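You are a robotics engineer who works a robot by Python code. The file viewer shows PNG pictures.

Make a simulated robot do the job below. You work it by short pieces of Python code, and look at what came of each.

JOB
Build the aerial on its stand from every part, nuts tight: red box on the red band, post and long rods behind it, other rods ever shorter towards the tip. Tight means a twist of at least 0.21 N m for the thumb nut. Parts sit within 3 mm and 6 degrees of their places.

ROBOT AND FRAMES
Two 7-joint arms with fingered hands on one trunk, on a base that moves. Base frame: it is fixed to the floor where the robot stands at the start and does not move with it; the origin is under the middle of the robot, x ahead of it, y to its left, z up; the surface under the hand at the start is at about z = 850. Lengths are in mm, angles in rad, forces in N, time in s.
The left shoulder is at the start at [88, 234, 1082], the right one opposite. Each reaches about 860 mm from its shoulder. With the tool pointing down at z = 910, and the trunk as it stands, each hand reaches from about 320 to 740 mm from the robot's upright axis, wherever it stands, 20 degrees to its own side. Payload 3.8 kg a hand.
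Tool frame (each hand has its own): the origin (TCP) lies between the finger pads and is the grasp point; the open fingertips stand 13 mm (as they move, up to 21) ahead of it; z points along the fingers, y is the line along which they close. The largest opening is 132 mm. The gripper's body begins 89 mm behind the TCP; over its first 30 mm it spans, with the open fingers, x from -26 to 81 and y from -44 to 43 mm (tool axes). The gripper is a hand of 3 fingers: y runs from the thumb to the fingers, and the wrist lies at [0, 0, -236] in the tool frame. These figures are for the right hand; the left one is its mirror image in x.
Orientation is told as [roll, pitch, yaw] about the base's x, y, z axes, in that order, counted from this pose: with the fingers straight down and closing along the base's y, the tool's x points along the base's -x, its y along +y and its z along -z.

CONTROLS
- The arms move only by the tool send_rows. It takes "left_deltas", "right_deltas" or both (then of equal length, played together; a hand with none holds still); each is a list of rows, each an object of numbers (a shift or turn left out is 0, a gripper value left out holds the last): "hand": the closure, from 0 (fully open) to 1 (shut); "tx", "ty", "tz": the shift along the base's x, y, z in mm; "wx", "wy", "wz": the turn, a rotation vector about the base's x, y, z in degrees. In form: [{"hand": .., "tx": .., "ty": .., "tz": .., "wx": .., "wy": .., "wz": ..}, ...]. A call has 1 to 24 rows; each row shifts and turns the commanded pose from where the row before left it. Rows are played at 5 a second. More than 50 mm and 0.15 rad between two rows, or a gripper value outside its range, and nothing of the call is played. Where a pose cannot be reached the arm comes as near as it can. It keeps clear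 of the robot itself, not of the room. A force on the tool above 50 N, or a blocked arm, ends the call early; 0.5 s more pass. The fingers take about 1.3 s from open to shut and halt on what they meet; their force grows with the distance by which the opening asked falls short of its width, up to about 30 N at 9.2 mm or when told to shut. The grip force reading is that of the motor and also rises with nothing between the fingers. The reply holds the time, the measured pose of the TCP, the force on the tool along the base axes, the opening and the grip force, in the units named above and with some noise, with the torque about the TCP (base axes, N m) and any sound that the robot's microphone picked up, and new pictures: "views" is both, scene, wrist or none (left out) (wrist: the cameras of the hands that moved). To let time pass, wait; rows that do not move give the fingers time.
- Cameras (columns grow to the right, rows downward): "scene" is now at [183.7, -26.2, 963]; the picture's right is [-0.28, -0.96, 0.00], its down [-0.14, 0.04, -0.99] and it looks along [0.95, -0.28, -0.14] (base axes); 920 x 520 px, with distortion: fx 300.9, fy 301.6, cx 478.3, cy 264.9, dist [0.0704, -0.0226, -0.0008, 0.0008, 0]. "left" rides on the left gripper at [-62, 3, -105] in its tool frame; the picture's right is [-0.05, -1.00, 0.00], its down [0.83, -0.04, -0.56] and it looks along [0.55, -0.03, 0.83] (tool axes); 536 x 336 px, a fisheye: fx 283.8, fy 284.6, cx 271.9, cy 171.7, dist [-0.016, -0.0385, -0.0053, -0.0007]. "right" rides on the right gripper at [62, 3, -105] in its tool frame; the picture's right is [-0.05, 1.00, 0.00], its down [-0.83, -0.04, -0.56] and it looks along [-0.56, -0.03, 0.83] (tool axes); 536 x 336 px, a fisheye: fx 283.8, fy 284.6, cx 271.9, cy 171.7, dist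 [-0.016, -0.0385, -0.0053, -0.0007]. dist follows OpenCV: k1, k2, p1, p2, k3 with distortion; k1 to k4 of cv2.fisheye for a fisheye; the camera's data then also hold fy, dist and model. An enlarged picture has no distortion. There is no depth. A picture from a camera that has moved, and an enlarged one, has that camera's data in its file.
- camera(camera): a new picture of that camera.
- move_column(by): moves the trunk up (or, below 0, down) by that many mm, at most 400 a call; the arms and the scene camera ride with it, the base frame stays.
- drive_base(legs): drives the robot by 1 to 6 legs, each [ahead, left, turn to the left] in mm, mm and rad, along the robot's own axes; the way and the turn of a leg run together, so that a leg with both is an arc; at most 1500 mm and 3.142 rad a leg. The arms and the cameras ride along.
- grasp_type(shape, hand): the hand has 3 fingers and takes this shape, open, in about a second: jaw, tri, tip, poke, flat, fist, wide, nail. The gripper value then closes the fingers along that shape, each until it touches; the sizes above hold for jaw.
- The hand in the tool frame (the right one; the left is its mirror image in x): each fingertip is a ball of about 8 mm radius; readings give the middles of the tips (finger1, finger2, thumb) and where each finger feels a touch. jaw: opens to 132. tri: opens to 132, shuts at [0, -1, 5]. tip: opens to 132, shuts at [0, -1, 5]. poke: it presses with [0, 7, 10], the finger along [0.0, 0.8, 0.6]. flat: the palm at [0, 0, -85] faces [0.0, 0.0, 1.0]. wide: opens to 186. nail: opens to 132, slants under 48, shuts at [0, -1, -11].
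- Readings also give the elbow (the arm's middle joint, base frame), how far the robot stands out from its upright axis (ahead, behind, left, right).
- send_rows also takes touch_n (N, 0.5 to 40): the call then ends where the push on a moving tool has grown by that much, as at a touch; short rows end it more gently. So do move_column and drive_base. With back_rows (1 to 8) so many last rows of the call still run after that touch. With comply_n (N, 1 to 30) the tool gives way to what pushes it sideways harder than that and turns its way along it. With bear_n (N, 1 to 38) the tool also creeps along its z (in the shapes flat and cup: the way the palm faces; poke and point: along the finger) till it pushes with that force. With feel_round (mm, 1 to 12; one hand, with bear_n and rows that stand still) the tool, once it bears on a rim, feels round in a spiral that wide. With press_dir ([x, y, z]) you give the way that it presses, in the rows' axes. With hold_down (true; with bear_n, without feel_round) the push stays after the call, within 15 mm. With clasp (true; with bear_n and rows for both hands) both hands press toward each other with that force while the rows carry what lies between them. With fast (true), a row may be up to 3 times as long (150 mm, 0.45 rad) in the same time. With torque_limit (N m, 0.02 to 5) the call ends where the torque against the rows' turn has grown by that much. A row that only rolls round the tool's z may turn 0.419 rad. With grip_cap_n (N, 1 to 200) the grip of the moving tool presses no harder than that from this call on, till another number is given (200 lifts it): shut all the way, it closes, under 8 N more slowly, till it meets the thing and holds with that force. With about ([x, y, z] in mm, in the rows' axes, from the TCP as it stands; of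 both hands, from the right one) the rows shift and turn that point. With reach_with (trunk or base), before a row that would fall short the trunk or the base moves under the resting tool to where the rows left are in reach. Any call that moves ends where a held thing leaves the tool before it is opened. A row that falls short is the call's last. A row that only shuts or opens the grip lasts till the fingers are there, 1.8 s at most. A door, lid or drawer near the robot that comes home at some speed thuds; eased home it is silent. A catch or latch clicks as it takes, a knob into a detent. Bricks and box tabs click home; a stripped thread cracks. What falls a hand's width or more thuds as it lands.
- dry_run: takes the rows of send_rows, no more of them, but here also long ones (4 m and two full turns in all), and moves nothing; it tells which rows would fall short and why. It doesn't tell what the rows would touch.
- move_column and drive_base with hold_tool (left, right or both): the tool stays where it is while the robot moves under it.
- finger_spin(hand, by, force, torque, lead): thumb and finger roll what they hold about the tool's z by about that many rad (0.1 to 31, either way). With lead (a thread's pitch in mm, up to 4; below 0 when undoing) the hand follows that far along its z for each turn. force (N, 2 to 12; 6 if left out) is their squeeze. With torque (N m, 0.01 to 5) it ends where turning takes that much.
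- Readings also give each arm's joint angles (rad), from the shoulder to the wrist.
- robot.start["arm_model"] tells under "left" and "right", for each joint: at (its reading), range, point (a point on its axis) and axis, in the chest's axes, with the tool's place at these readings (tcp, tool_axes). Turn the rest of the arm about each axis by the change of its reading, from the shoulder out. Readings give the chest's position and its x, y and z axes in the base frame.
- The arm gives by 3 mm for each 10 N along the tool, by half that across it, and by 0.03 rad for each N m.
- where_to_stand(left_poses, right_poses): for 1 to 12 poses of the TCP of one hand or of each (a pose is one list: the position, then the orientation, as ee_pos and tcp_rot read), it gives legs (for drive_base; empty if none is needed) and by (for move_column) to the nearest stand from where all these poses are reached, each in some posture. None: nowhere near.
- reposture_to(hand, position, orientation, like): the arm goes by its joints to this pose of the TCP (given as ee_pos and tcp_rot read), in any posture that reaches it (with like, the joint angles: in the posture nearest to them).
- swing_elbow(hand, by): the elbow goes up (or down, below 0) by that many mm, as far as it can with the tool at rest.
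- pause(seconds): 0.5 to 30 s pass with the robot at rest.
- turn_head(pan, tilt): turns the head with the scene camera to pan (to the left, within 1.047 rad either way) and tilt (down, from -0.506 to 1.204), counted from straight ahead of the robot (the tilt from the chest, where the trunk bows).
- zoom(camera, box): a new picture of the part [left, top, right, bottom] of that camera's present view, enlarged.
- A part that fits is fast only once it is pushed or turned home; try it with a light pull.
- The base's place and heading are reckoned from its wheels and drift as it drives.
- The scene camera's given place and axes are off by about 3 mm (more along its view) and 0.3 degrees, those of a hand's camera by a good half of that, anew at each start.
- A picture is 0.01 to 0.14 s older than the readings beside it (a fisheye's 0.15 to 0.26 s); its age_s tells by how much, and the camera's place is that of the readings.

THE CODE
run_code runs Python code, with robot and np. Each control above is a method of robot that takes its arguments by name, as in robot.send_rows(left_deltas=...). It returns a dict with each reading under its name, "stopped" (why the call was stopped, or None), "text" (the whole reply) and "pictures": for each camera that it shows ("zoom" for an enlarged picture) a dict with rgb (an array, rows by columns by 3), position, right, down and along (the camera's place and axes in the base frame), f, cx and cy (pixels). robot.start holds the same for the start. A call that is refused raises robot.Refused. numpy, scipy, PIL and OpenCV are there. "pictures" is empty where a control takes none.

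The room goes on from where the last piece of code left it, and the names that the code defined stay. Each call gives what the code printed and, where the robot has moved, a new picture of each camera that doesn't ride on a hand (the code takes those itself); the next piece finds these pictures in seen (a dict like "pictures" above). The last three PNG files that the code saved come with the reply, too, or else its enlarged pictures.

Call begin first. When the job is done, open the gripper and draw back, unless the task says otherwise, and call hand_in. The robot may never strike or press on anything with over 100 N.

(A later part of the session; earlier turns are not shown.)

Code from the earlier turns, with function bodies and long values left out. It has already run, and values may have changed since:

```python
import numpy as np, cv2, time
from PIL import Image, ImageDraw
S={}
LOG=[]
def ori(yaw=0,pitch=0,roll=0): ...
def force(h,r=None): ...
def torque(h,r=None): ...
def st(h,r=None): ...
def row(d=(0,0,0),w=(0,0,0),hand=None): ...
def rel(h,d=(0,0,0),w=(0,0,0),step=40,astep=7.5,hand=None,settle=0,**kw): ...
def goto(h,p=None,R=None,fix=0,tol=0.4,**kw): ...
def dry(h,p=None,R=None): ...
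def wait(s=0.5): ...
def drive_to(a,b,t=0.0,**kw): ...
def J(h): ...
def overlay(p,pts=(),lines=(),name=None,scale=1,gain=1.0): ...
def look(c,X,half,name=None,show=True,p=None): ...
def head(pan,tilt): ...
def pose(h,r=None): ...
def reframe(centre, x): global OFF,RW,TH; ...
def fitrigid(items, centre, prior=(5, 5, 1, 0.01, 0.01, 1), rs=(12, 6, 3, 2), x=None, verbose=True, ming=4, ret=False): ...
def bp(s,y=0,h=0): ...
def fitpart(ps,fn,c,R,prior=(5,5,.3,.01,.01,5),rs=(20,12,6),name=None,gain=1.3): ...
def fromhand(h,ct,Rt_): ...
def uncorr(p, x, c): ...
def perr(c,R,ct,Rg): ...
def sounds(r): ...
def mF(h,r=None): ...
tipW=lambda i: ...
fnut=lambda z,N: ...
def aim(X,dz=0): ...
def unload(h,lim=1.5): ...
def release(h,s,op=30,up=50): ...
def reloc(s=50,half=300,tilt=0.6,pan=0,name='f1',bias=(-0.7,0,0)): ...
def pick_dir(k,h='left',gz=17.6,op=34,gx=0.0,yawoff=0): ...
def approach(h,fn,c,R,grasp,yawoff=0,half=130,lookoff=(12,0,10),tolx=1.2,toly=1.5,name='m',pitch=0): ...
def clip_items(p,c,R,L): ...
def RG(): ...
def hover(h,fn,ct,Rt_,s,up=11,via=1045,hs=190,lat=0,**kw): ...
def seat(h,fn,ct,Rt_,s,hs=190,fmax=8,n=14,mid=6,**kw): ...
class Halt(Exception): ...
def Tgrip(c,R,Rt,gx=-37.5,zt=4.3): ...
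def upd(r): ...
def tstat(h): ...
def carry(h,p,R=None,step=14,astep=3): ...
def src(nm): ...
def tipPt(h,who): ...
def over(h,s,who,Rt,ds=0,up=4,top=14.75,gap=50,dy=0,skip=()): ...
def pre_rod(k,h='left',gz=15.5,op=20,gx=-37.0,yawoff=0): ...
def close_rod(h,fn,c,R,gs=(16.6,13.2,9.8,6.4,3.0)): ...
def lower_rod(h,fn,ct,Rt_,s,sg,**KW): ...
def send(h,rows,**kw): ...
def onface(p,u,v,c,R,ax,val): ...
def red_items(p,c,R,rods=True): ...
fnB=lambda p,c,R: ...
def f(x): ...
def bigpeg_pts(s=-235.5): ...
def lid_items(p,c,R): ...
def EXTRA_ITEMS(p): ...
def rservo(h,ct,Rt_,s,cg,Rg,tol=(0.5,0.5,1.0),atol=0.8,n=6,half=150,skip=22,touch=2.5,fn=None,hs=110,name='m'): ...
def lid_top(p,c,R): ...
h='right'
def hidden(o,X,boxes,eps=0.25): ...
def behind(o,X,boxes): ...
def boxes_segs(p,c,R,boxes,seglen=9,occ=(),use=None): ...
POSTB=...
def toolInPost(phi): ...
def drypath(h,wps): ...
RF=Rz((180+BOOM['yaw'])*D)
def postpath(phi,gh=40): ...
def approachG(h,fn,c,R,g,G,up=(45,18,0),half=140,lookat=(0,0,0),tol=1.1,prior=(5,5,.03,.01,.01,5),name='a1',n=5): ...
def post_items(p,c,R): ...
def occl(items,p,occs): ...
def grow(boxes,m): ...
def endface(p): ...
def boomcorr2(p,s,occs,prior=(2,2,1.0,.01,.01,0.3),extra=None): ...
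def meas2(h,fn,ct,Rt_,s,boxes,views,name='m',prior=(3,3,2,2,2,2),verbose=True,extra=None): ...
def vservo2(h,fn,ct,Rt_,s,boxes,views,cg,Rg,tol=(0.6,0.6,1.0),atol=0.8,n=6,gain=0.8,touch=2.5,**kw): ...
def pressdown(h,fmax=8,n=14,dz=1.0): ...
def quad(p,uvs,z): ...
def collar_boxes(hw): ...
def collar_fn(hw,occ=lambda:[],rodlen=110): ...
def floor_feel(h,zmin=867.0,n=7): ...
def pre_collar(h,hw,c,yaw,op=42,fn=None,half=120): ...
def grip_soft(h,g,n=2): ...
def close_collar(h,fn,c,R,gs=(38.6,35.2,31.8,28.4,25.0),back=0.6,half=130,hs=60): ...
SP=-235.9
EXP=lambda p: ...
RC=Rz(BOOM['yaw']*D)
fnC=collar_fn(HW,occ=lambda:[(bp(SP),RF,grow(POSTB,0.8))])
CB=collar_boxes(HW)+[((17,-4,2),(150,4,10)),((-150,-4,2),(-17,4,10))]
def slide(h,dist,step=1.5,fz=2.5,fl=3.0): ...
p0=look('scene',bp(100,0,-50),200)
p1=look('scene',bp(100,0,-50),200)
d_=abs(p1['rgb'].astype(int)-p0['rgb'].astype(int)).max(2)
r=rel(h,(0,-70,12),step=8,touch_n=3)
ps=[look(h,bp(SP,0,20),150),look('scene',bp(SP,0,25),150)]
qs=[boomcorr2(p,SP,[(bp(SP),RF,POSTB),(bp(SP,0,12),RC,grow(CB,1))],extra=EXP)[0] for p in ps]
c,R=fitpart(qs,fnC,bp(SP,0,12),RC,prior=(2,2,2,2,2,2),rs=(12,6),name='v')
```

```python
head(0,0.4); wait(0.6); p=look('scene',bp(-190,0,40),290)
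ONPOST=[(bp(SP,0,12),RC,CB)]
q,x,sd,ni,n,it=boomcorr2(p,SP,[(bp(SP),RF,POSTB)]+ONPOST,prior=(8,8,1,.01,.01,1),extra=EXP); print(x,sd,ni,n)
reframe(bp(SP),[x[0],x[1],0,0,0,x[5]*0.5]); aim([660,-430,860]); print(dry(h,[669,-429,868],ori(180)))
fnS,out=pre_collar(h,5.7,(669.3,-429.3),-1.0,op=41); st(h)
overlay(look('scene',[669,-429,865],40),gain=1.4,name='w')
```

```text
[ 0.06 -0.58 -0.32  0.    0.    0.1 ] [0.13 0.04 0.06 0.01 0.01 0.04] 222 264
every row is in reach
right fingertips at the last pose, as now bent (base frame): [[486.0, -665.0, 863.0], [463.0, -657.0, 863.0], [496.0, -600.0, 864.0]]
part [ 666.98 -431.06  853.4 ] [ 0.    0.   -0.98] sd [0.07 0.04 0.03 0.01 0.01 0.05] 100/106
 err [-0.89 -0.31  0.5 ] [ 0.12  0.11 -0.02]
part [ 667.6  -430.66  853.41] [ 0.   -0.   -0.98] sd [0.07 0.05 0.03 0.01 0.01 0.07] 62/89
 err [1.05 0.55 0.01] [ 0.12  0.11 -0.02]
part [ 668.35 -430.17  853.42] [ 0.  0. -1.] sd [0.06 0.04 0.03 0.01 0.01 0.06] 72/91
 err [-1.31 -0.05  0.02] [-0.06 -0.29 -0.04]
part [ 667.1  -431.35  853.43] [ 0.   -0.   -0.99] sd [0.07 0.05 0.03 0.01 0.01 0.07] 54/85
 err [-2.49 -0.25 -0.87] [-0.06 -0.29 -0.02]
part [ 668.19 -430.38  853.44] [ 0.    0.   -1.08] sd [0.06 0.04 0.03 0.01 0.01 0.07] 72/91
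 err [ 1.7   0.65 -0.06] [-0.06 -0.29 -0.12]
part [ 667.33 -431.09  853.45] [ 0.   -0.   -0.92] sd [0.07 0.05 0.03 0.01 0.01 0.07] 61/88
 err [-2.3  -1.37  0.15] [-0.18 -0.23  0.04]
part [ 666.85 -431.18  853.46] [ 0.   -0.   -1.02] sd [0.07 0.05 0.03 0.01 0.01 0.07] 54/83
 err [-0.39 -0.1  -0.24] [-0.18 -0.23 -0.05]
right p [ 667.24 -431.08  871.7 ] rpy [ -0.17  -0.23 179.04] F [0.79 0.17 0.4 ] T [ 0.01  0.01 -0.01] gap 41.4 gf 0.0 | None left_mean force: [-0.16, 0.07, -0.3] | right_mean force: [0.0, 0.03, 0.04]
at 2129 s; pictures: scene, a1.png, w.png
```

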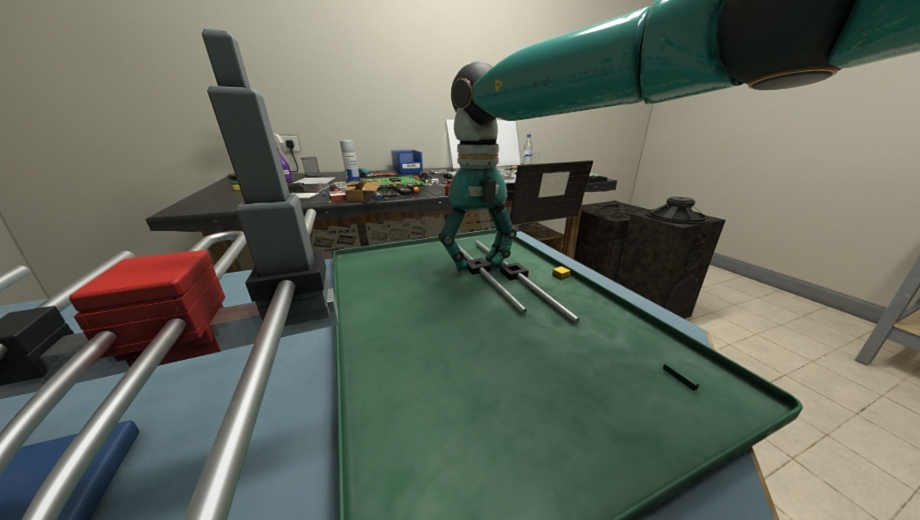

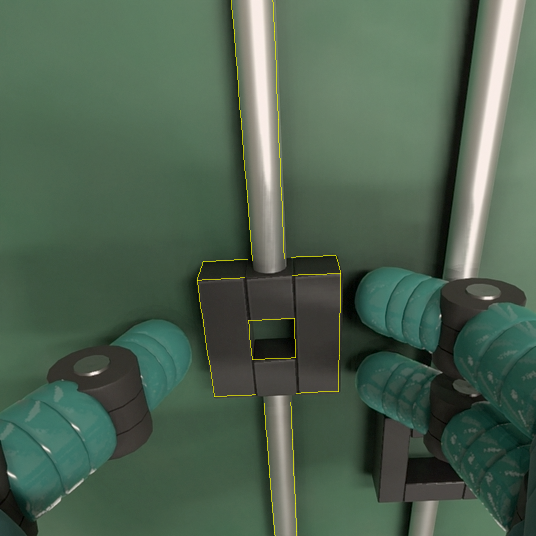

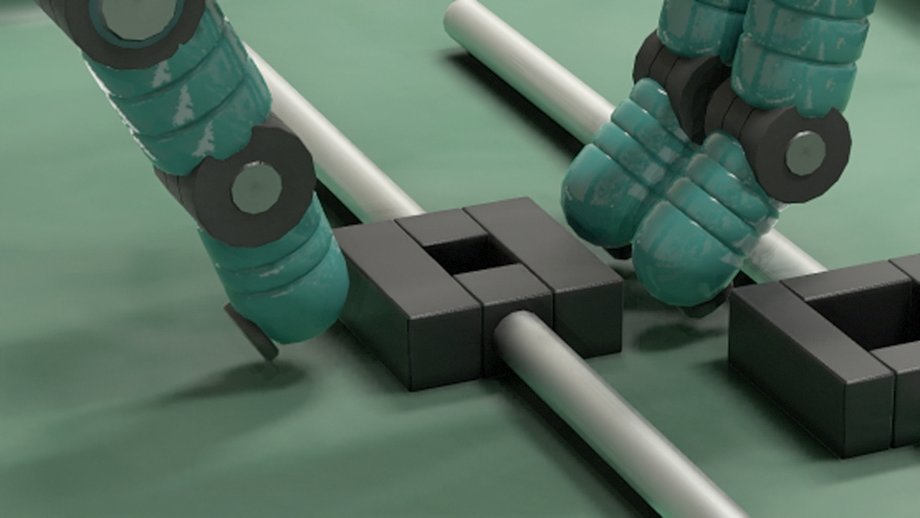

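```python
floor_feel(h,n=7)
ct,Rt_=close_collar(h,fnS,*out,gs=(37.8,34.4,31.0,27.6,24.3),back=0.9,hs=45)
if S[h+'_finger_force']>12:
    carry(h,[660,-400,895],step=8); carry(h,[555,-365,895],ori(180),step=12); carry(h,[555,-365,872],step=5)
    for i in range(10):
        r=send(h,[row((0,0,-0.8)),row(),row(),row()]); F=mF(h); print(pose(h)[0],F)
        if F[2]>0.6: break
    cS,RS=fromhand(h,ct,Rt_); print(cS)
    for g in (28,32,36,44): grip_soft(h,g)
    rel(h,(0,0,50),step=8)
```

```text
feel [ 667.2  -430.67  870.6 ] [ 0.14 -0.21  0.07] None
  feel [ 667.24 -430.76  870.7 ] [ 0.03  0.15 -0.1 ] None
  feel [ 666.47 -430.39  869.3 ] [-0.18 -0.17 -0.33] None
  feel [ 665.27 -428.48  867.7 ] [ 0.73 -0.2   1.12] [None, [-8.9, 28.3, 14.3], None]
[-0.86  1.86 17.04] [-0.02 -0.36  0.  ]
2134.2 38.7 0.1 None
2135.2 34.2 0.1 None
2136.3 32.6 3.7 [[11.2, 17.0, 4.5], [-11.5, 17.0, 4.7], [-0.4, -17.0, 3.8]]
2137.4 30.5 8.9 [[12.4, 17.2, 5.4], [-11.6, 16.9, 4.4], [-0.2, -16.9, 3.6]]
2138.2 30.4 19.2 [[11.6, 16.5, 5.2], [-10.6, 17.2, 4.6], [0.1, -17.0, 4.3]]
2140.7 30.5 18.3 [[12.6, 17.1, 5.1], [-10.8, 17.1, 4.7], [-0.3, -17.0, 3.8]]
right p [ 666.81 -431.97  889.8 ] rpy [ -0.17  -0.23 179.04] F [-0.39  0.5  -0.2 ] T [-0.01  0.02 -0.01] gap 30.5 gf 18.3 | None left_mean force: [0.19, -0.18, -0.06] | right_mean force: [0.17, -0.01, -0.28] | right_touch: [[12.6, 17.1, 5.1], [-10.8, 17.1, 4.7], [-0.3, -17.0, 3.8]]
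part [ 666.95 -431.26  875.23] [ 0.7   0.68 -1.43] sd [0.19 0.09 0.32 0.61 0.56 0.07] 76/85
[ 0.18 -0.67 14.57] [ 0.53 -0.45  0.47]
2142.2 30.5 18.6 [[12.2, 17.9, 5.5], [-10.4, 17.3, 5.0], [-0.4, -16.9, 5.1]]
2144.6 30.5 18.8 [[11.4, 17.5, 5.7], [-11.4, 17.2, 4.1], [-1.1, -16.2, 4.6]]
2146.0 30.5 19.5 [[12.2, 16.5, 4.6], [-11.1, 17.2, 5.1], [-0.4, -16.9, 4.5]]
[ 553.22 -363.55  869.9 ] [ 0.28 -0.27 -0.18]
[ 554.98 -364.94  870.3 ] [ 0.16 -0.22 -0.25]
[ 554.91 -364.44  868.1 ] [ 0.18 -0.25  0.95]
[ 555.04 -363.73  853.53]
at 2155 s; pictures: scene, v.png
```

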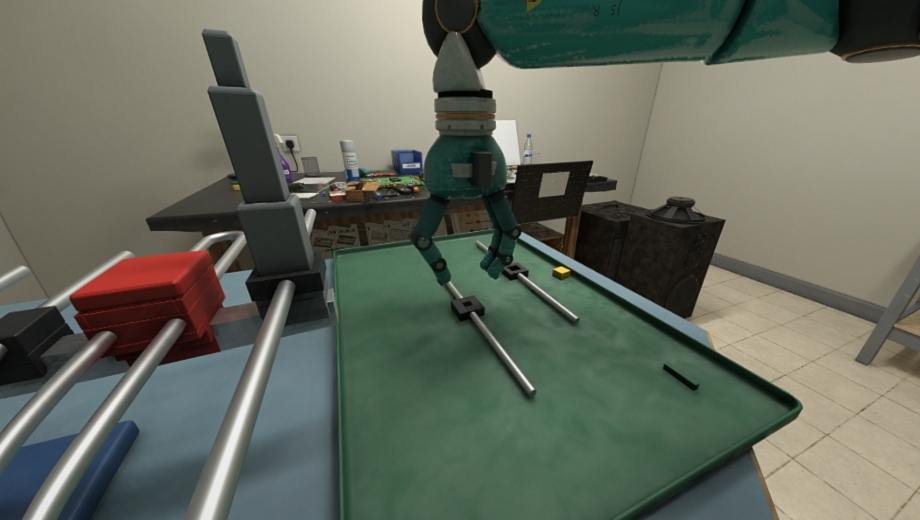

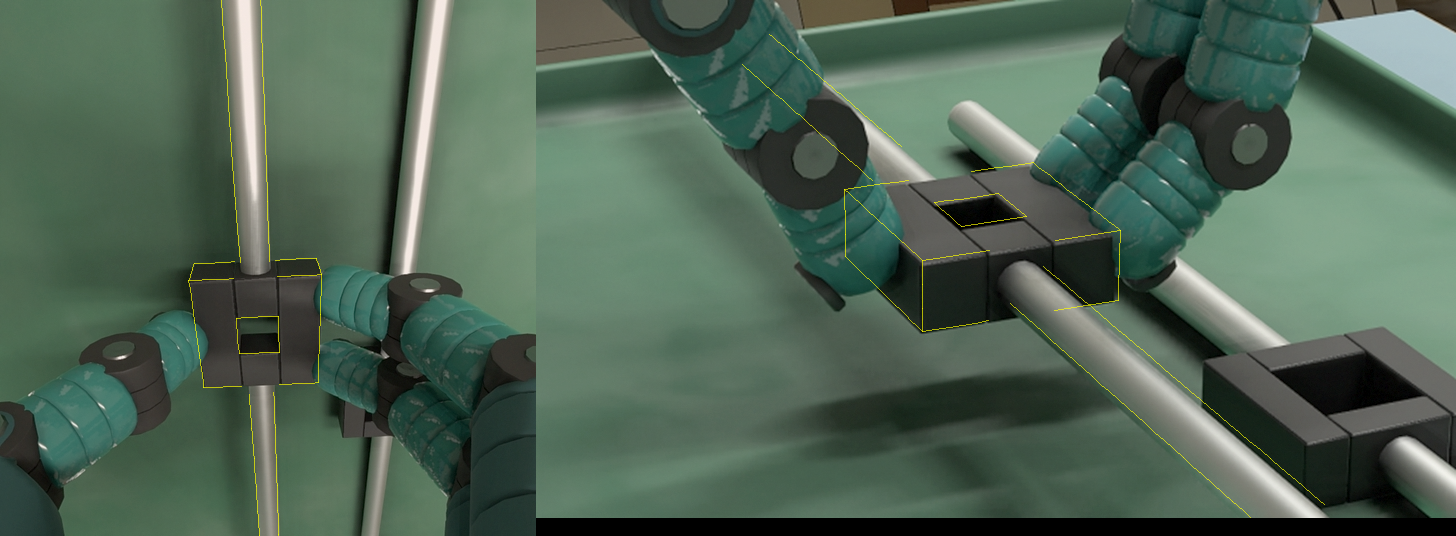

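```python
rel(h,(0,0,30),step=15); aim([625,-475,860])
fnM,out=pre_collar(h,9.2,(624,-477),-0.5,op=42); st(h)
if out is not None:
    floor_feel(h,n=7)
    ct,Rt_=close_collar(h,fnM,*out,gs=(38.6,35.2,31.8,28.2,24.6),back=0.8,hs=45)
```

```text
part [ 623.88 -476.04  853.4 ] [ 0.    0.   -0.65] sd [0.06 0.04 0.03 0.01 0.01 0.05] 98/106
 err [0.34 0.49 0.  ] [ 0.06  0.17 -0.32]
part [ 624.69 -475.81  853.41] [ 0.    0.   -0.58] sd [0.07 0.04 0.03 0.01 0.01 0.06] 66/93
 err [1.66 0.48 1.01] [-0.23 -0.34 -0.07]
part [ 624.39 -475.68  853.42] [ 0.    0.   -0.56] sd [0.07 0.04 0.03 0.01 0.01 0.06] 61/91
 err [ 0.62 -0.61  0.52] [0.06 0.06 0.41]
right p [ 623.76 -475.07  870.9 ] rpy [  0.06   0.06 179.04] F [1.25 0.97 0.6 ] T [ 0.01 -0.02 -0.01] gap 43.4 gf 0.0 | None left_mean force: [-0.02, -0.05, 0.08] | right_mean force: [0.41, -0.1, -0.29]
  feel [ 624.98 -476.13  870.2 ] [-0.28  0.18  0.28] None
  feel [ 624.98 -476.13  870.2 ] [ 0.07 -0.14  0.18] None
  feel [ 624.67 -476.13  869.9 ] [-0.03 -0.1   0.14] None
  feel [ 623.61 -475.55  869.4 ] [ 0.11  0.13 -0.03] None
  feel [ 625.42 -475.55  867.6 ] [-0.07  0.05  0.86] [None, [-11.5, 29.1, 14.2], None]
[-0.49  0.46 14.98] [0.33 0.35 0.81]
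2171.4 39.8 0.1 None
2172.2 36.1 0.1 None
2173.5 31.7 1.4 [[11.2, 16.8, 5.0], [-11.5, 16.9, 5.1], [-0.3, -17.3, 2.5]]
2174.6 31.6 8.8 [[11.2, 17.4, 5.0], [-12.3, 17.1, 5.2], [0.3, -16.5, 4.0]]
2175.4 31.6 21.4 [[11.3, 17.2, 4.9], [-12.0, 16.7, 4.9], [-0.3, -16.7, 2.5]]
2177.9 31.5 20.1 [[11.3, 16.9, 5.1], [-11.9, 17.3, 5.3], [0.8, -17.1, 3.0]]
right p [ 626.1  -472.98  890.2 ] rpy [  0.06   0.06 179.04] F [0.08 0.67 0.9 ] T [0.   0.   0.02] gap 31.5 gf 20.1 | None left_mean force: [0.0, 0.02, -0.18] | right_mean force: [0.23, -0.08, -0.39] | right_touch: [[11.3, 16.9, 5.1], [-11.9, 17.3, 5.3], [0.8, -17.1, 3.0]]
part [ 623.99 -474.55  876.81] [ 1.07  0.82 -0.6 ] sd [0.19 0.08 0.32 0.6  0.52 0.07] 65/80
[-2.1   1.6  13.39] [ 1.13 -0.88 -0.36]
at 2178 s; pictures: scene, a1.png, v.png
```

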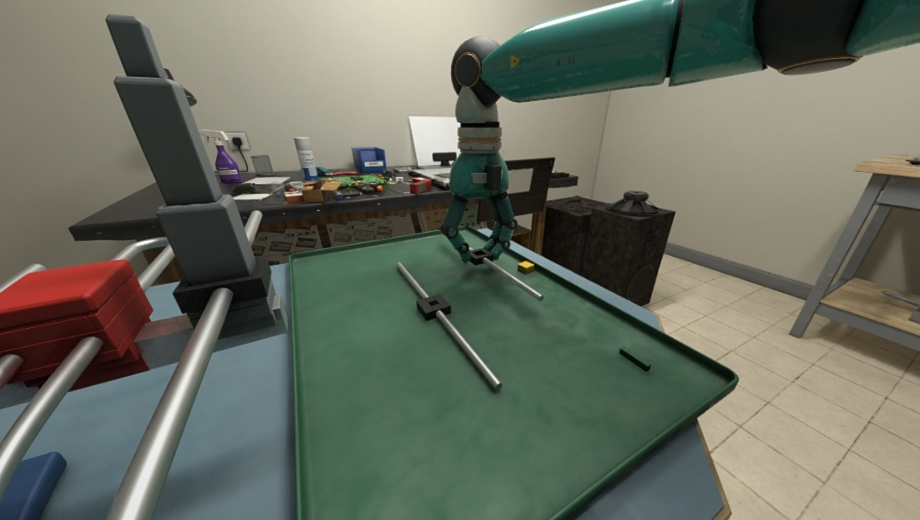

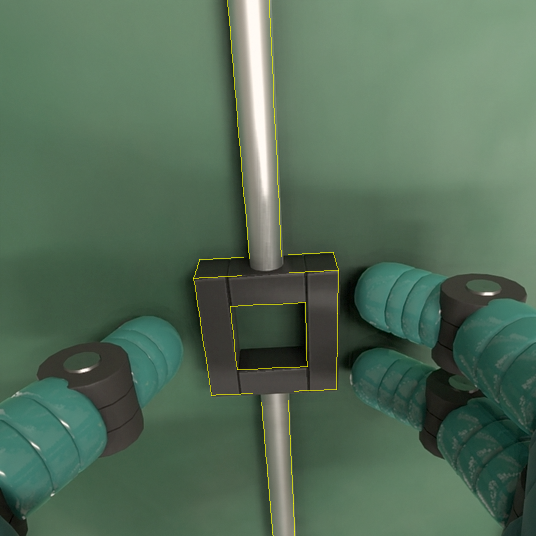

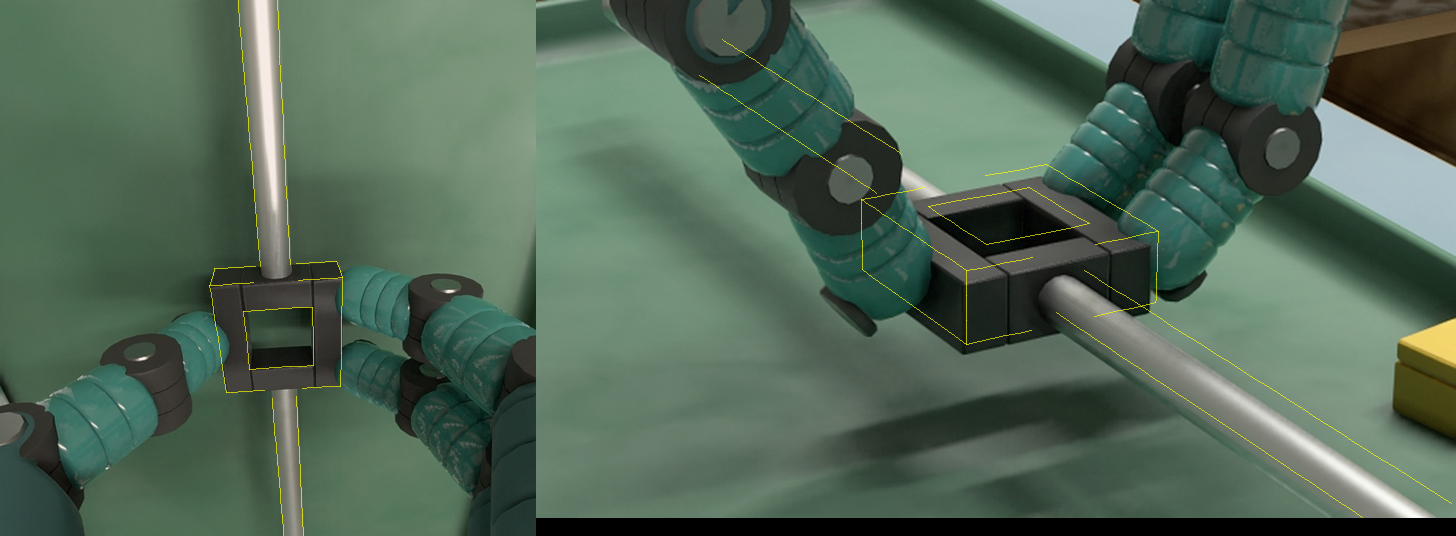

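```python
carry(h,[590,-450,1000],step=15); carry(h,[555,-400,1135],step=15)
drive_to(15,-150,0); tstat(h)
head(0,0.35); wait(0.6); p=look('scene',bp(-190,0,40),250)
q,x,sd,ni,n,it=boomcorr2(p,SP,[(bp(SP),RF,POSTB)]+ONPOST,prior=(8,8,1,.01,.01,1),extra=EXP); print(x,sd,ni,n)
reframe(bp(SP),[x[0],x[1],0,0,0,x[5]*0.5])
HW=9.2
fnC=collar_fn(HW,occ=lambda:[(bp(SP),RF,grow(POSTB,0.8))]); CB=collar_boxes(HW)+[((17,-4,2),(150,4,10)),((-150,-4,2),(-17,4,10))]
EXP=lambda p:occl(post_items(p,bp(SP),RF),p,[(a,b,grow(c_,1.0)) for a,b,c_ in ONPOST])
Rt=RC@Rt_.T; T=bp(SP,0,142)-Rt@ct
carry(h,[T[0],T[1]-30,1137],Rt,step=10); carry(h,T,Rt,step=6); head(-0.25,0.1); wait(0.7); print(J(h))
VW=[('right',(8,0,-12),130),('scene',(0,0,-25),170)]
c,R,ct,Rt_=vservo2(h,fnC,ct,Rt_,SP,CB,VW,bp(SP,0,139),RC,tol=(1.0,1.0,2.0),atol=0.9,n=4,extra=EXP,name='m')
```

```text
2179.9 31.5 20.7 [[11.0, 16.5, 4.9], [-12.3, 16.5, 4.9], [0.2, -17.0, 2.7]]
2182.4 31.5 20.6 [[11.8, 17.0, 5.5], [-12.7, 16.6, 5.8], [-0.4, -17.2, 3.6]]
base [  11.47 -149.48    0.  ] None right_touch: [[11.2, 17.6, 4.7], [-11.9, 16.9, 5.3], [0.3, -16.6, 3.5]]
2183.9 30.6 18.7 [[11.2, 17.6, 4.7], [-11.9, 16.9, 5.3], [0.3, -16.6, 3.5]]
[-0.63  1.   -0.46 -0.    0.    0.07] [0.13 0.04 0.06 0.01 0.01 0.04] 233 298
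2189.6 30.6 18.2 [[11.4, 16.5, 5.2], [-12.0, 16.8, 4.6], [-0.1, -17.2, 3.9]]
2191.1 30.6 18.4 [[11.6, 16.3, 5.7], [-12.3, 16.8, 5.2], [-0.3, -17.4, 3.8]]
[ 1.91  0.79 -1.19  1.62 -1.26  1.76 -0.25]
  boom right [0.06 1.1  0.27 0.22] [0.18 0.09 0.42 0.09] 78/112
  boom scene [ 1.09 -0.38 -0.43 -0.67] [0.56 0.09 0.14 0.21] 88/95
part [ 442.99 -205.11 1115.17] [-1.26 -1.16 -1.05] sd [0.08 0.05 0.07 0.26 0.08 0.06] 103/131
   e [-1.27 -0.97 -1.97] w [1.27 1.14 0.41] F [-0.55  0.66 -0.4 ]
part [ 442.11 -205.93 1113.47] [-0.14 -0.64 -0.69] sd [0.09 0.05 0.06 0.27 0.08 0.06] 100/128
   e [-0.38 -0.15 -0.27] w [0.15 0.64 0.04] F [ 0.54 -0.34  0.7 ]
at 2194 s; pictures: scene, m.png
```

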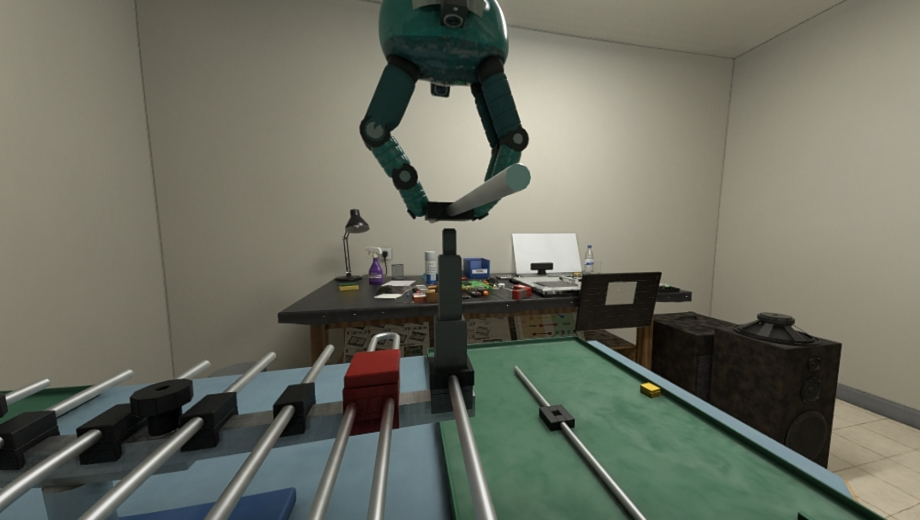

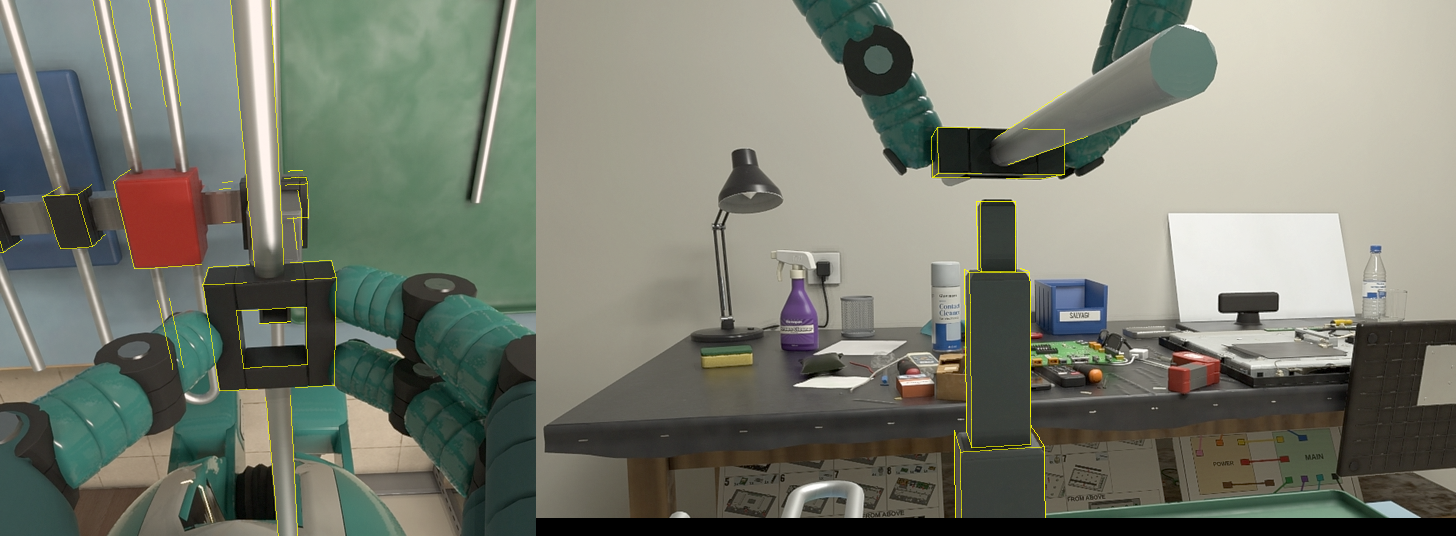

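```python
r=rel(h,(0,0,-22),step=3,settle=2,touch_n=2.5); print(r.get('stopped')); wait(0.5)
VW=[('right',(8,0,0),130),('scene',(0,0,-10),170)]
c,R,ct,Rt_=vservo2(h,fnC,ct,Rt_,SP,CB,VW,bp(SP,0,115.5),RC,tol=(0.6,0.6,1.5),atol=0.8,n=6,extra=EXP,name='v'); tstat(h)
ok=slide(h,12,step=1.5); print(ok)
if ok: ok=slide(h,36,step=3); print(ok)
head(-0.25,0.25); wait(0.5)
c,R,ct,Rt_=meas2(h,fnC,ct,Rt_,SP,CB,[('right',(8,0,0),130),('scene',(0,0,0),170)],extra=EXP); print(perr(c,R,bp(SP,0,62),RC),ct); st(h)
```

```text
None
  boom right [ 0.85 -0.65  0.67  0.3 ] [0.13 0.07 0.26 0.06] 82/108
  boom scene [-0.44 -0.    0.03 -0.14] [0.51 0.08 0.14 0.09] 68/96
part [ 442.22 -204.68 1090.36] [ 0.86  0.05 -0.83] sd [0.08 0.06 0.08 0.38 0.08 0.07] 96/112
   e [-0.49 -1.4  -0.66] w [-0.87 -0.04  0.18] F [ 0.09  0.03 -0.2 ]
part [ 441.95 -205.96 1090.43] [ 0.64  0.13 -0.38] sd [0.08 0.06 0.08 0.38 0.07 0.07] 102/115
   e [-0.23 -0.12 -0.73] w [-0.64 -0.12 -0.27] F [-0.31 -0.32 -0.4 ]
2198.5 30.6 18.3 [[10.4, 18.1, 4.8], [-12.2, 16.3, 4.9], [0.1, -17.2, 3.7]]
  4.5 dz -4.1 [ 0.21 -0.18  1.06] []
  6.0 dz -4.4 [ 0.37 -0.07  2.09] []
  7.5 dz -4.6 [ 0.94 -0.21  4.49] []
False
  boom right [1.26 0.08 0.55 0.2 ] [0.14 0.07 0.27 0.07] 85/109
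  boom scene [-0.46 -0.06 -0.1  -0.74] [0.51 0.08 0.11 0.21] 68/74
part [ 442.54 -206.06 1085.44] [-0.37  1.52 -0.32] sd [0.09 0.05 0.06 0.21 0.07 0.07] 95/119
(array([ -0.82,  -0.02, -49.24]), array([ 0.36, -1.52, -0.33])) [-0.87  0.69 14.22]
right p [ 444.65 -205.13 1100.2 ] rpy [  0.69   0.11 179.81] F [0.21 0.92 2.9 ] T [-0.03 -0.   -0.06] gap 30.6 gf 18.6 | None left_mean force: [0.35, -0.09, 0.02] | right_mean force: [0.29, -0.35, 4.54] | right_touch: [[10.3, 17.3, 4.8], [-12.7, 16.9, 4.9], [-0.1, -17.0, 3.9]]
at 2205 s; pictures: scene, v.png, m.png
```

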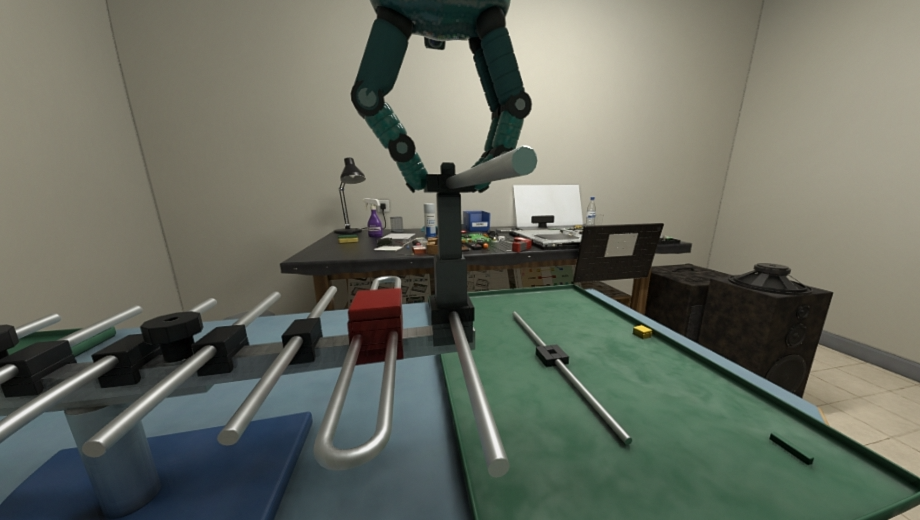

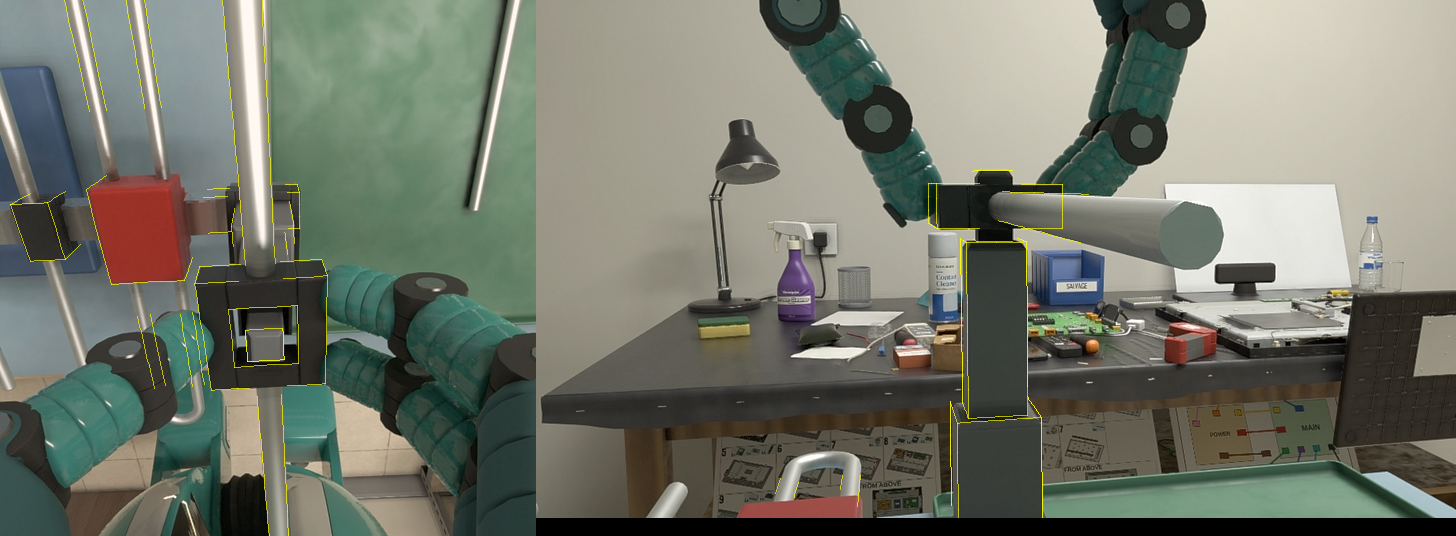

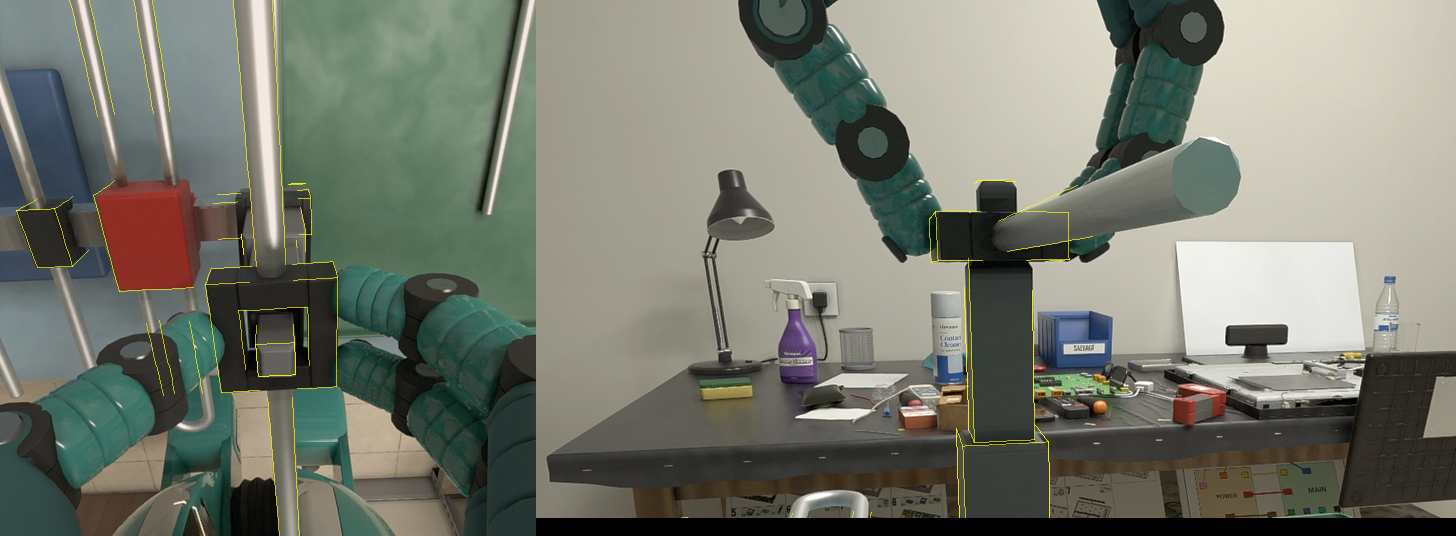

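```python
rel(h,(0,0,4),step=2,settle=2); wait(0.5)
c,R,ct,Rt_=vservo2(h,fnC,ct,Rt_,SP,CB,VW,bp(SP,-0.6,113.5),RC,tol=(0.55,0.6,1.5),atol=0.9,n=6,extra=EXP,name='v'); tstat(h)
ok=slide(h,10,step=1.25,fz=2.0); print(ok)
if ok: ok=slide(h,36,step=3); print(ok)
wait(0.5)
c,R,ct,Rt_=meas2(h,fnC,ct,Rt_,SP,CB,[('right',(8,0,0),130),('scene',(0,0,0),170)],extra=EXP); print(perr(c,R,bp(SP,0,62),RC),ct); st(h)
```

```text
boom right [0.47 0.97 0.78 0.22] [0.15 0.07 0.27 0.08] 94/124
  boom scene [-0.65  0.04  0.07 -0.14] [0.46 0.08 0.1  0.09] 65/86
part [ 442.85 -206.9  1086.34] [ 0.21 -0.7  -0.33] sd [0.09 0.06 0.08 0.33 0.08 0.07] 81/106
   e [-1.72  0.82  1.36] w [-0.2   0.7  -0.32] F [-0.25 -0.51  0.2 ]
part [ 442.09 -206.25 1088.9 ] [-0.53 -0.22 -0.77] sd [0.09 0.06 0.07 0.28 0.06 0.06] 98/114
   e [-0.97  0.17 -1.2 ] w [0.53 0.21 0.13] F [ 0.37  0.76 -0.7 ]
part [ 439.79 -206.05 1086.85] [ 0.09 -0.32 -0.74] sd [0.08 0.06 0.07 0.28 0.07 0.07] 96/111
   e [ 1.33 -0.03  0.85] w [-0.09  0.32  0.09] F [-0.44  0.06 -0.3 ]
part [ 440.25 -205.03 1088.19] [ 0.07 -0.3  -0.69] sd [0.08 0.05 0.06 0.24 0.05 0.07] 103/115
   e [ 0.87 -1.05 -0.49] w [-0.06  0.3   0.04] F [-0.29  0.22  0.2 ]
part [ 441.19 -206.5  1087.23] [-0.   -0.45 -0.79] sd [0.09 0.06 0.07 0.28 0.09 0.07] 95/114
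   e [-0.07  0.42  0.47] w [0.01 0.45 0.14] F [-0.35  0.09 -1.4 ]
2211.2 30.0 16.6 [[10.5, 17.1, 5.4], [-12.2, 16.5, 5.2], [0.2, -16.9, 4.2]]
  3.8 dz -1.6 [-0.52  0.22  0.68] []
  5.0 dz -3.2 [-0.34  0.04  1.66] []
True
  6.0 dz -6.9 [ 0.29 -0.01 -0.14] ['heard: pop']
False
  boom right [ 1.34 -0.08  1.69  0.32] [0.12 0.06 0.25 0.07] 88/116
  boom scene [ 0.34 -0.03 -0.11 -0.09] [0.44 0.07 0.09 0.09] 73/86
part [ 442.02 -205.45 1071.76] [ 0.4   0.97 -0.97] sd [0.1  0.06 0.08 0.34 0.08 0.07] 81/93
(array([ -0.3 ,  -0.63, -35.56]), array([-0.41, -0.96,  0.33])) [ 0.66  0.36 12.65]
right p [ 442.82 -205.03 1086.1 ] rpy [  0.63  -0.46 179.18] F [ 0.13 -0.06  0.  ] T [-0.    0.03  0.  ] gap 30.4 gf 17.6 | None left_mean force: [-0.39, 0.09, 0.06] | right_mean force: [-0.15, -0.32, 0.15] | right_touch: [[11.7, 17.6, 5.2], [-13.0, 17.3, 4.8], [-0.1, -16.8, 4.6]]
at 2221 s; pictures: scene, v.png, m.png
```

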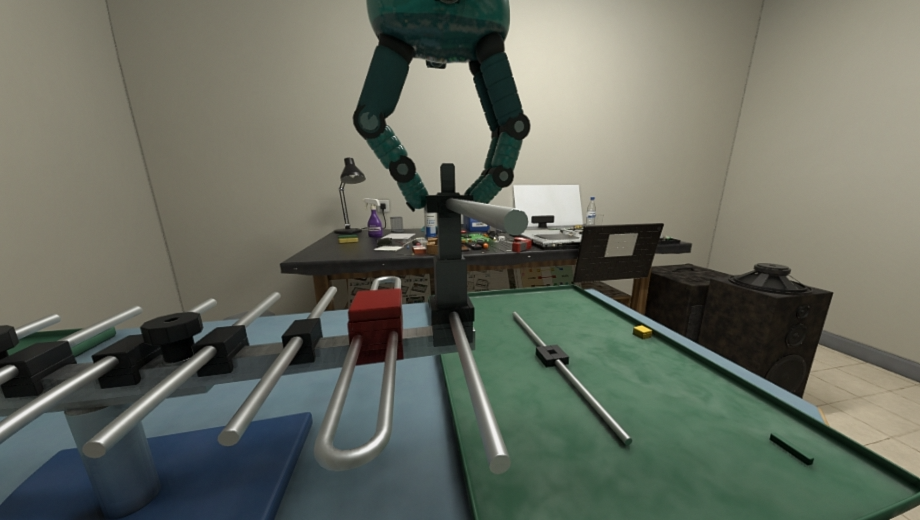

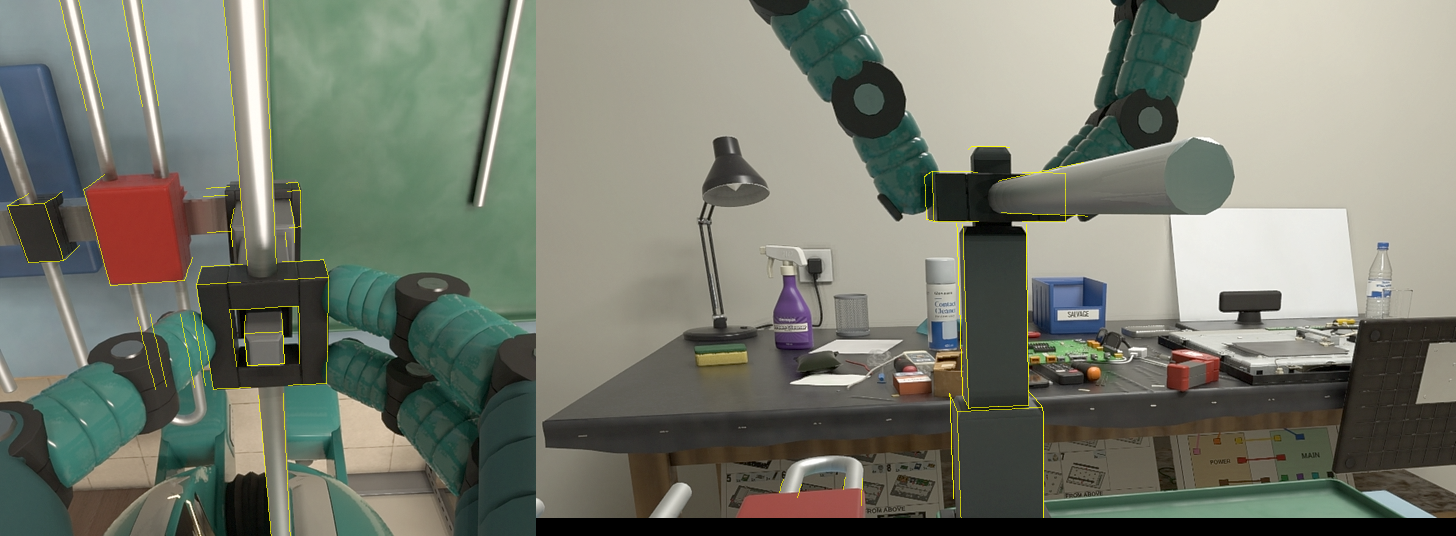

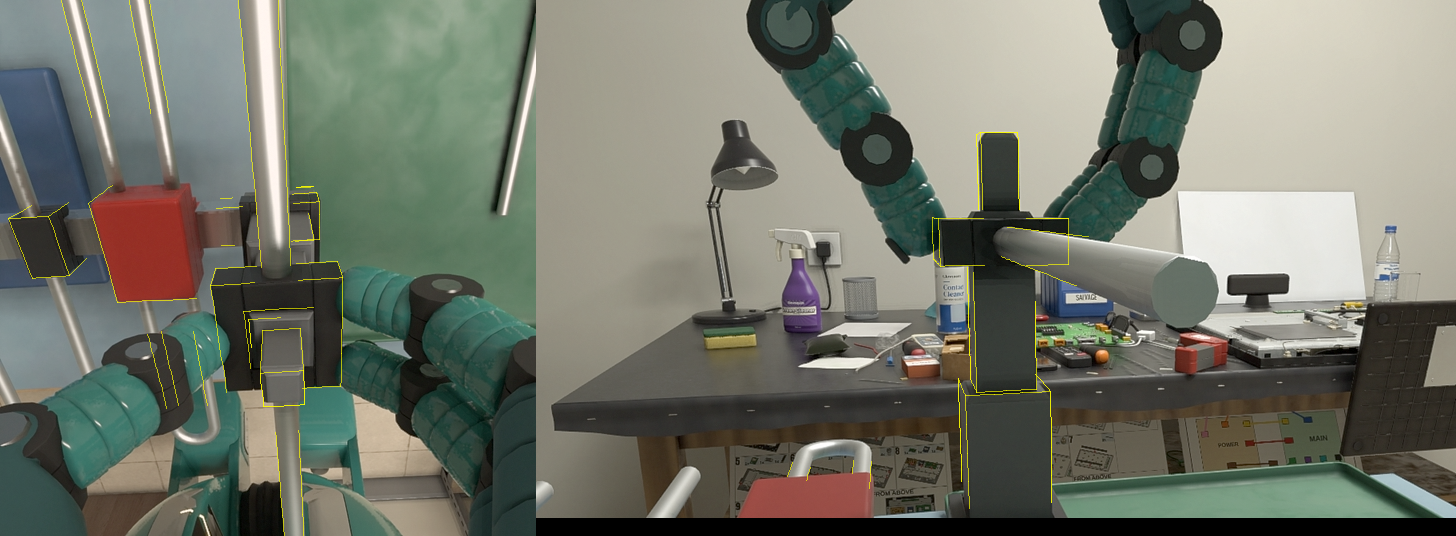

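```python
for L in LOG[-16:]:
    if 'right_ee_pos' in L: print(L['time_s'],pose(h,L)[0],force(h,L),L.get('right_mean force'),torque(h,L),L['right_finger_force'],sounds(L))
head(-0.2,0.35); wait(0.5)
p=look('scene',bp(SP,10,15),70); overlay(p,gain=1.7,name='v')
p=look('scene',bp(-200,0,60),190)
it=occl(EXTRA_ITEMS(p)+endface(p),p,[(bp(SP),RF,grow(POSTB,1))]+[(a,b,grow(c_,1.0)) for a,b,c_ in ONPOST]); x=fitrigid(it,bp(SP),prior=(2,2,1,.01,.01,.3),rs=(8,4,2.5)); q=uncorr(p,x,bp(SP))
cc,RR=fitpart([q],lambda p,c,R:occl(post_items(p,c,R),p,[(a,b,grow(c_,1.0)) for a,b,c_ in ONPOST]+[(*fromhand(h,ct,Rt_),grow(CB,1))]),bp(SP),RF,prior=(.3,2,2,2,.3,.3),rs=(10,6),name='w'); print(cc-bp(SP))
```

```text
2208.5 [ 439.98 -205.7  1101.8 ] [-0.44  0.06 -0.3 ] [-0.36, -0.11, -0.34] [-0.02 -0.01  0.01] 16.2 []
2209.3 [ 440.81 -204.46 1102.6 ] [-0.63 -0.01 -0.4 ] [-0.81, 0.23, -0.04] [-0.02  0.03 -0.02] 17.1 []
2209.8 [ 440.81 -204.46 1102.5 ] [-0.29  0.22  0.2 ] [0.02, 0.05, -0.02] [-0.03 -0.02  0.  ] 16.7 []
2210.7 [ 440.97 -206.42 1100.9 ] [-0.13  0.06 -0.9 ] [0.15, 0.15, -0.01] [ 0.    0.   -0.03] 16.5 []
2211.2 [ 440.9  -206.23 1101.  ] [-0.35  0.09 -1.4 ] [-0.15, 0.08, -0.71] [ 0.03 -0.02  0.01] 16.6 []
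2212.1 [ 443.51 -204.89 1100.5 ] [ 0.76 -0.05 -0.2 ] [0.04, 0.23, -0.42] [-0.02 -0.02 -0.02] 16.2 []
2213.0 [ 444.02 -205.45 1099.8 ] [-0.22  0.03  0.2 ] [-0.09, 0.17, -0.42] [-0.01  0.01  0.02] 16.7 []
2213.9 [ 443.42 -205.24 1099.4 ] [-1.1  -0.18  0.8 ] [-0.42, 0.38, 0.68] [-0.03  0.01  0.02] 16.7 []
2214.8 [ 441.44 -206.25 1097.8 ] [-0.24  0.98  1.  ] [-0.31, 0.15, 1.66] [-0.    0.01 -0.02] 16.9 []
2215.7 [ 443.04 -205.06 1095.5 ] [ 0.25  0.19 -0.8 ] [0.11, 0.54, 0.02] [ 0.01 -0.01 -0.03] 16.9 []
2216.6 [ 441.81 -205.49 1095.8 ] [ 0.12  0.25 -0.3 ] [-0.22, 0.11, -0.33] [ 0.03  0.02 -0.01] 16.6 []
2217.5 [ 441.21 -205.27 1093.1 ] [0.66 0.23 0.1 ] [-0.4, 0.11, -0.22] [ 0.01 -0.02 -0.01] 16.5 []
2218.4 [ 442.35 -205.51 1093.  ] [ 0.17 -0.79  0.4 ] [-0.25, -0.29, -0.49] [-0.02  0.03  0.01] 17.0 []
2219.3 [ 441.44 -205.93 1089.8 ] [ 0.1 -0.6  0. ] [-0.1, 0.01, -0.19] [ 0.03 -0.04  0.01] 16.8 []
2220.2 [ 442.82 -205.03 1086.1 ] [-0.31 -0.32  0.2 ] [0.27, -0.11, -0.14] [ 0.   -0.01 -0.02] 17.0 ['heard: pop']
2220.7 [ 442.82 -205.03 1086.1 ] [ 0.13 -0.06  0.  ] [-0.15, -0.32, 0.15] [-0.    0.03  0.  ] 17.6 []
fit [-0.01 -0.02 -0.48  0.    0.    0.03] sd [0.25 0.07 0.11 0.01 0.01 0.06] med 0.24 in 76/89
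part [ 441.94 -206.13  973.99] [ -0.02  -0.18 178.37] sd [0.25 0.07 0.14 0.07 0.27 0.18] 92/103
[ 0.22 -0.05 -0.21]
at 2222 s; pictures: scene, v.png, w.png
```

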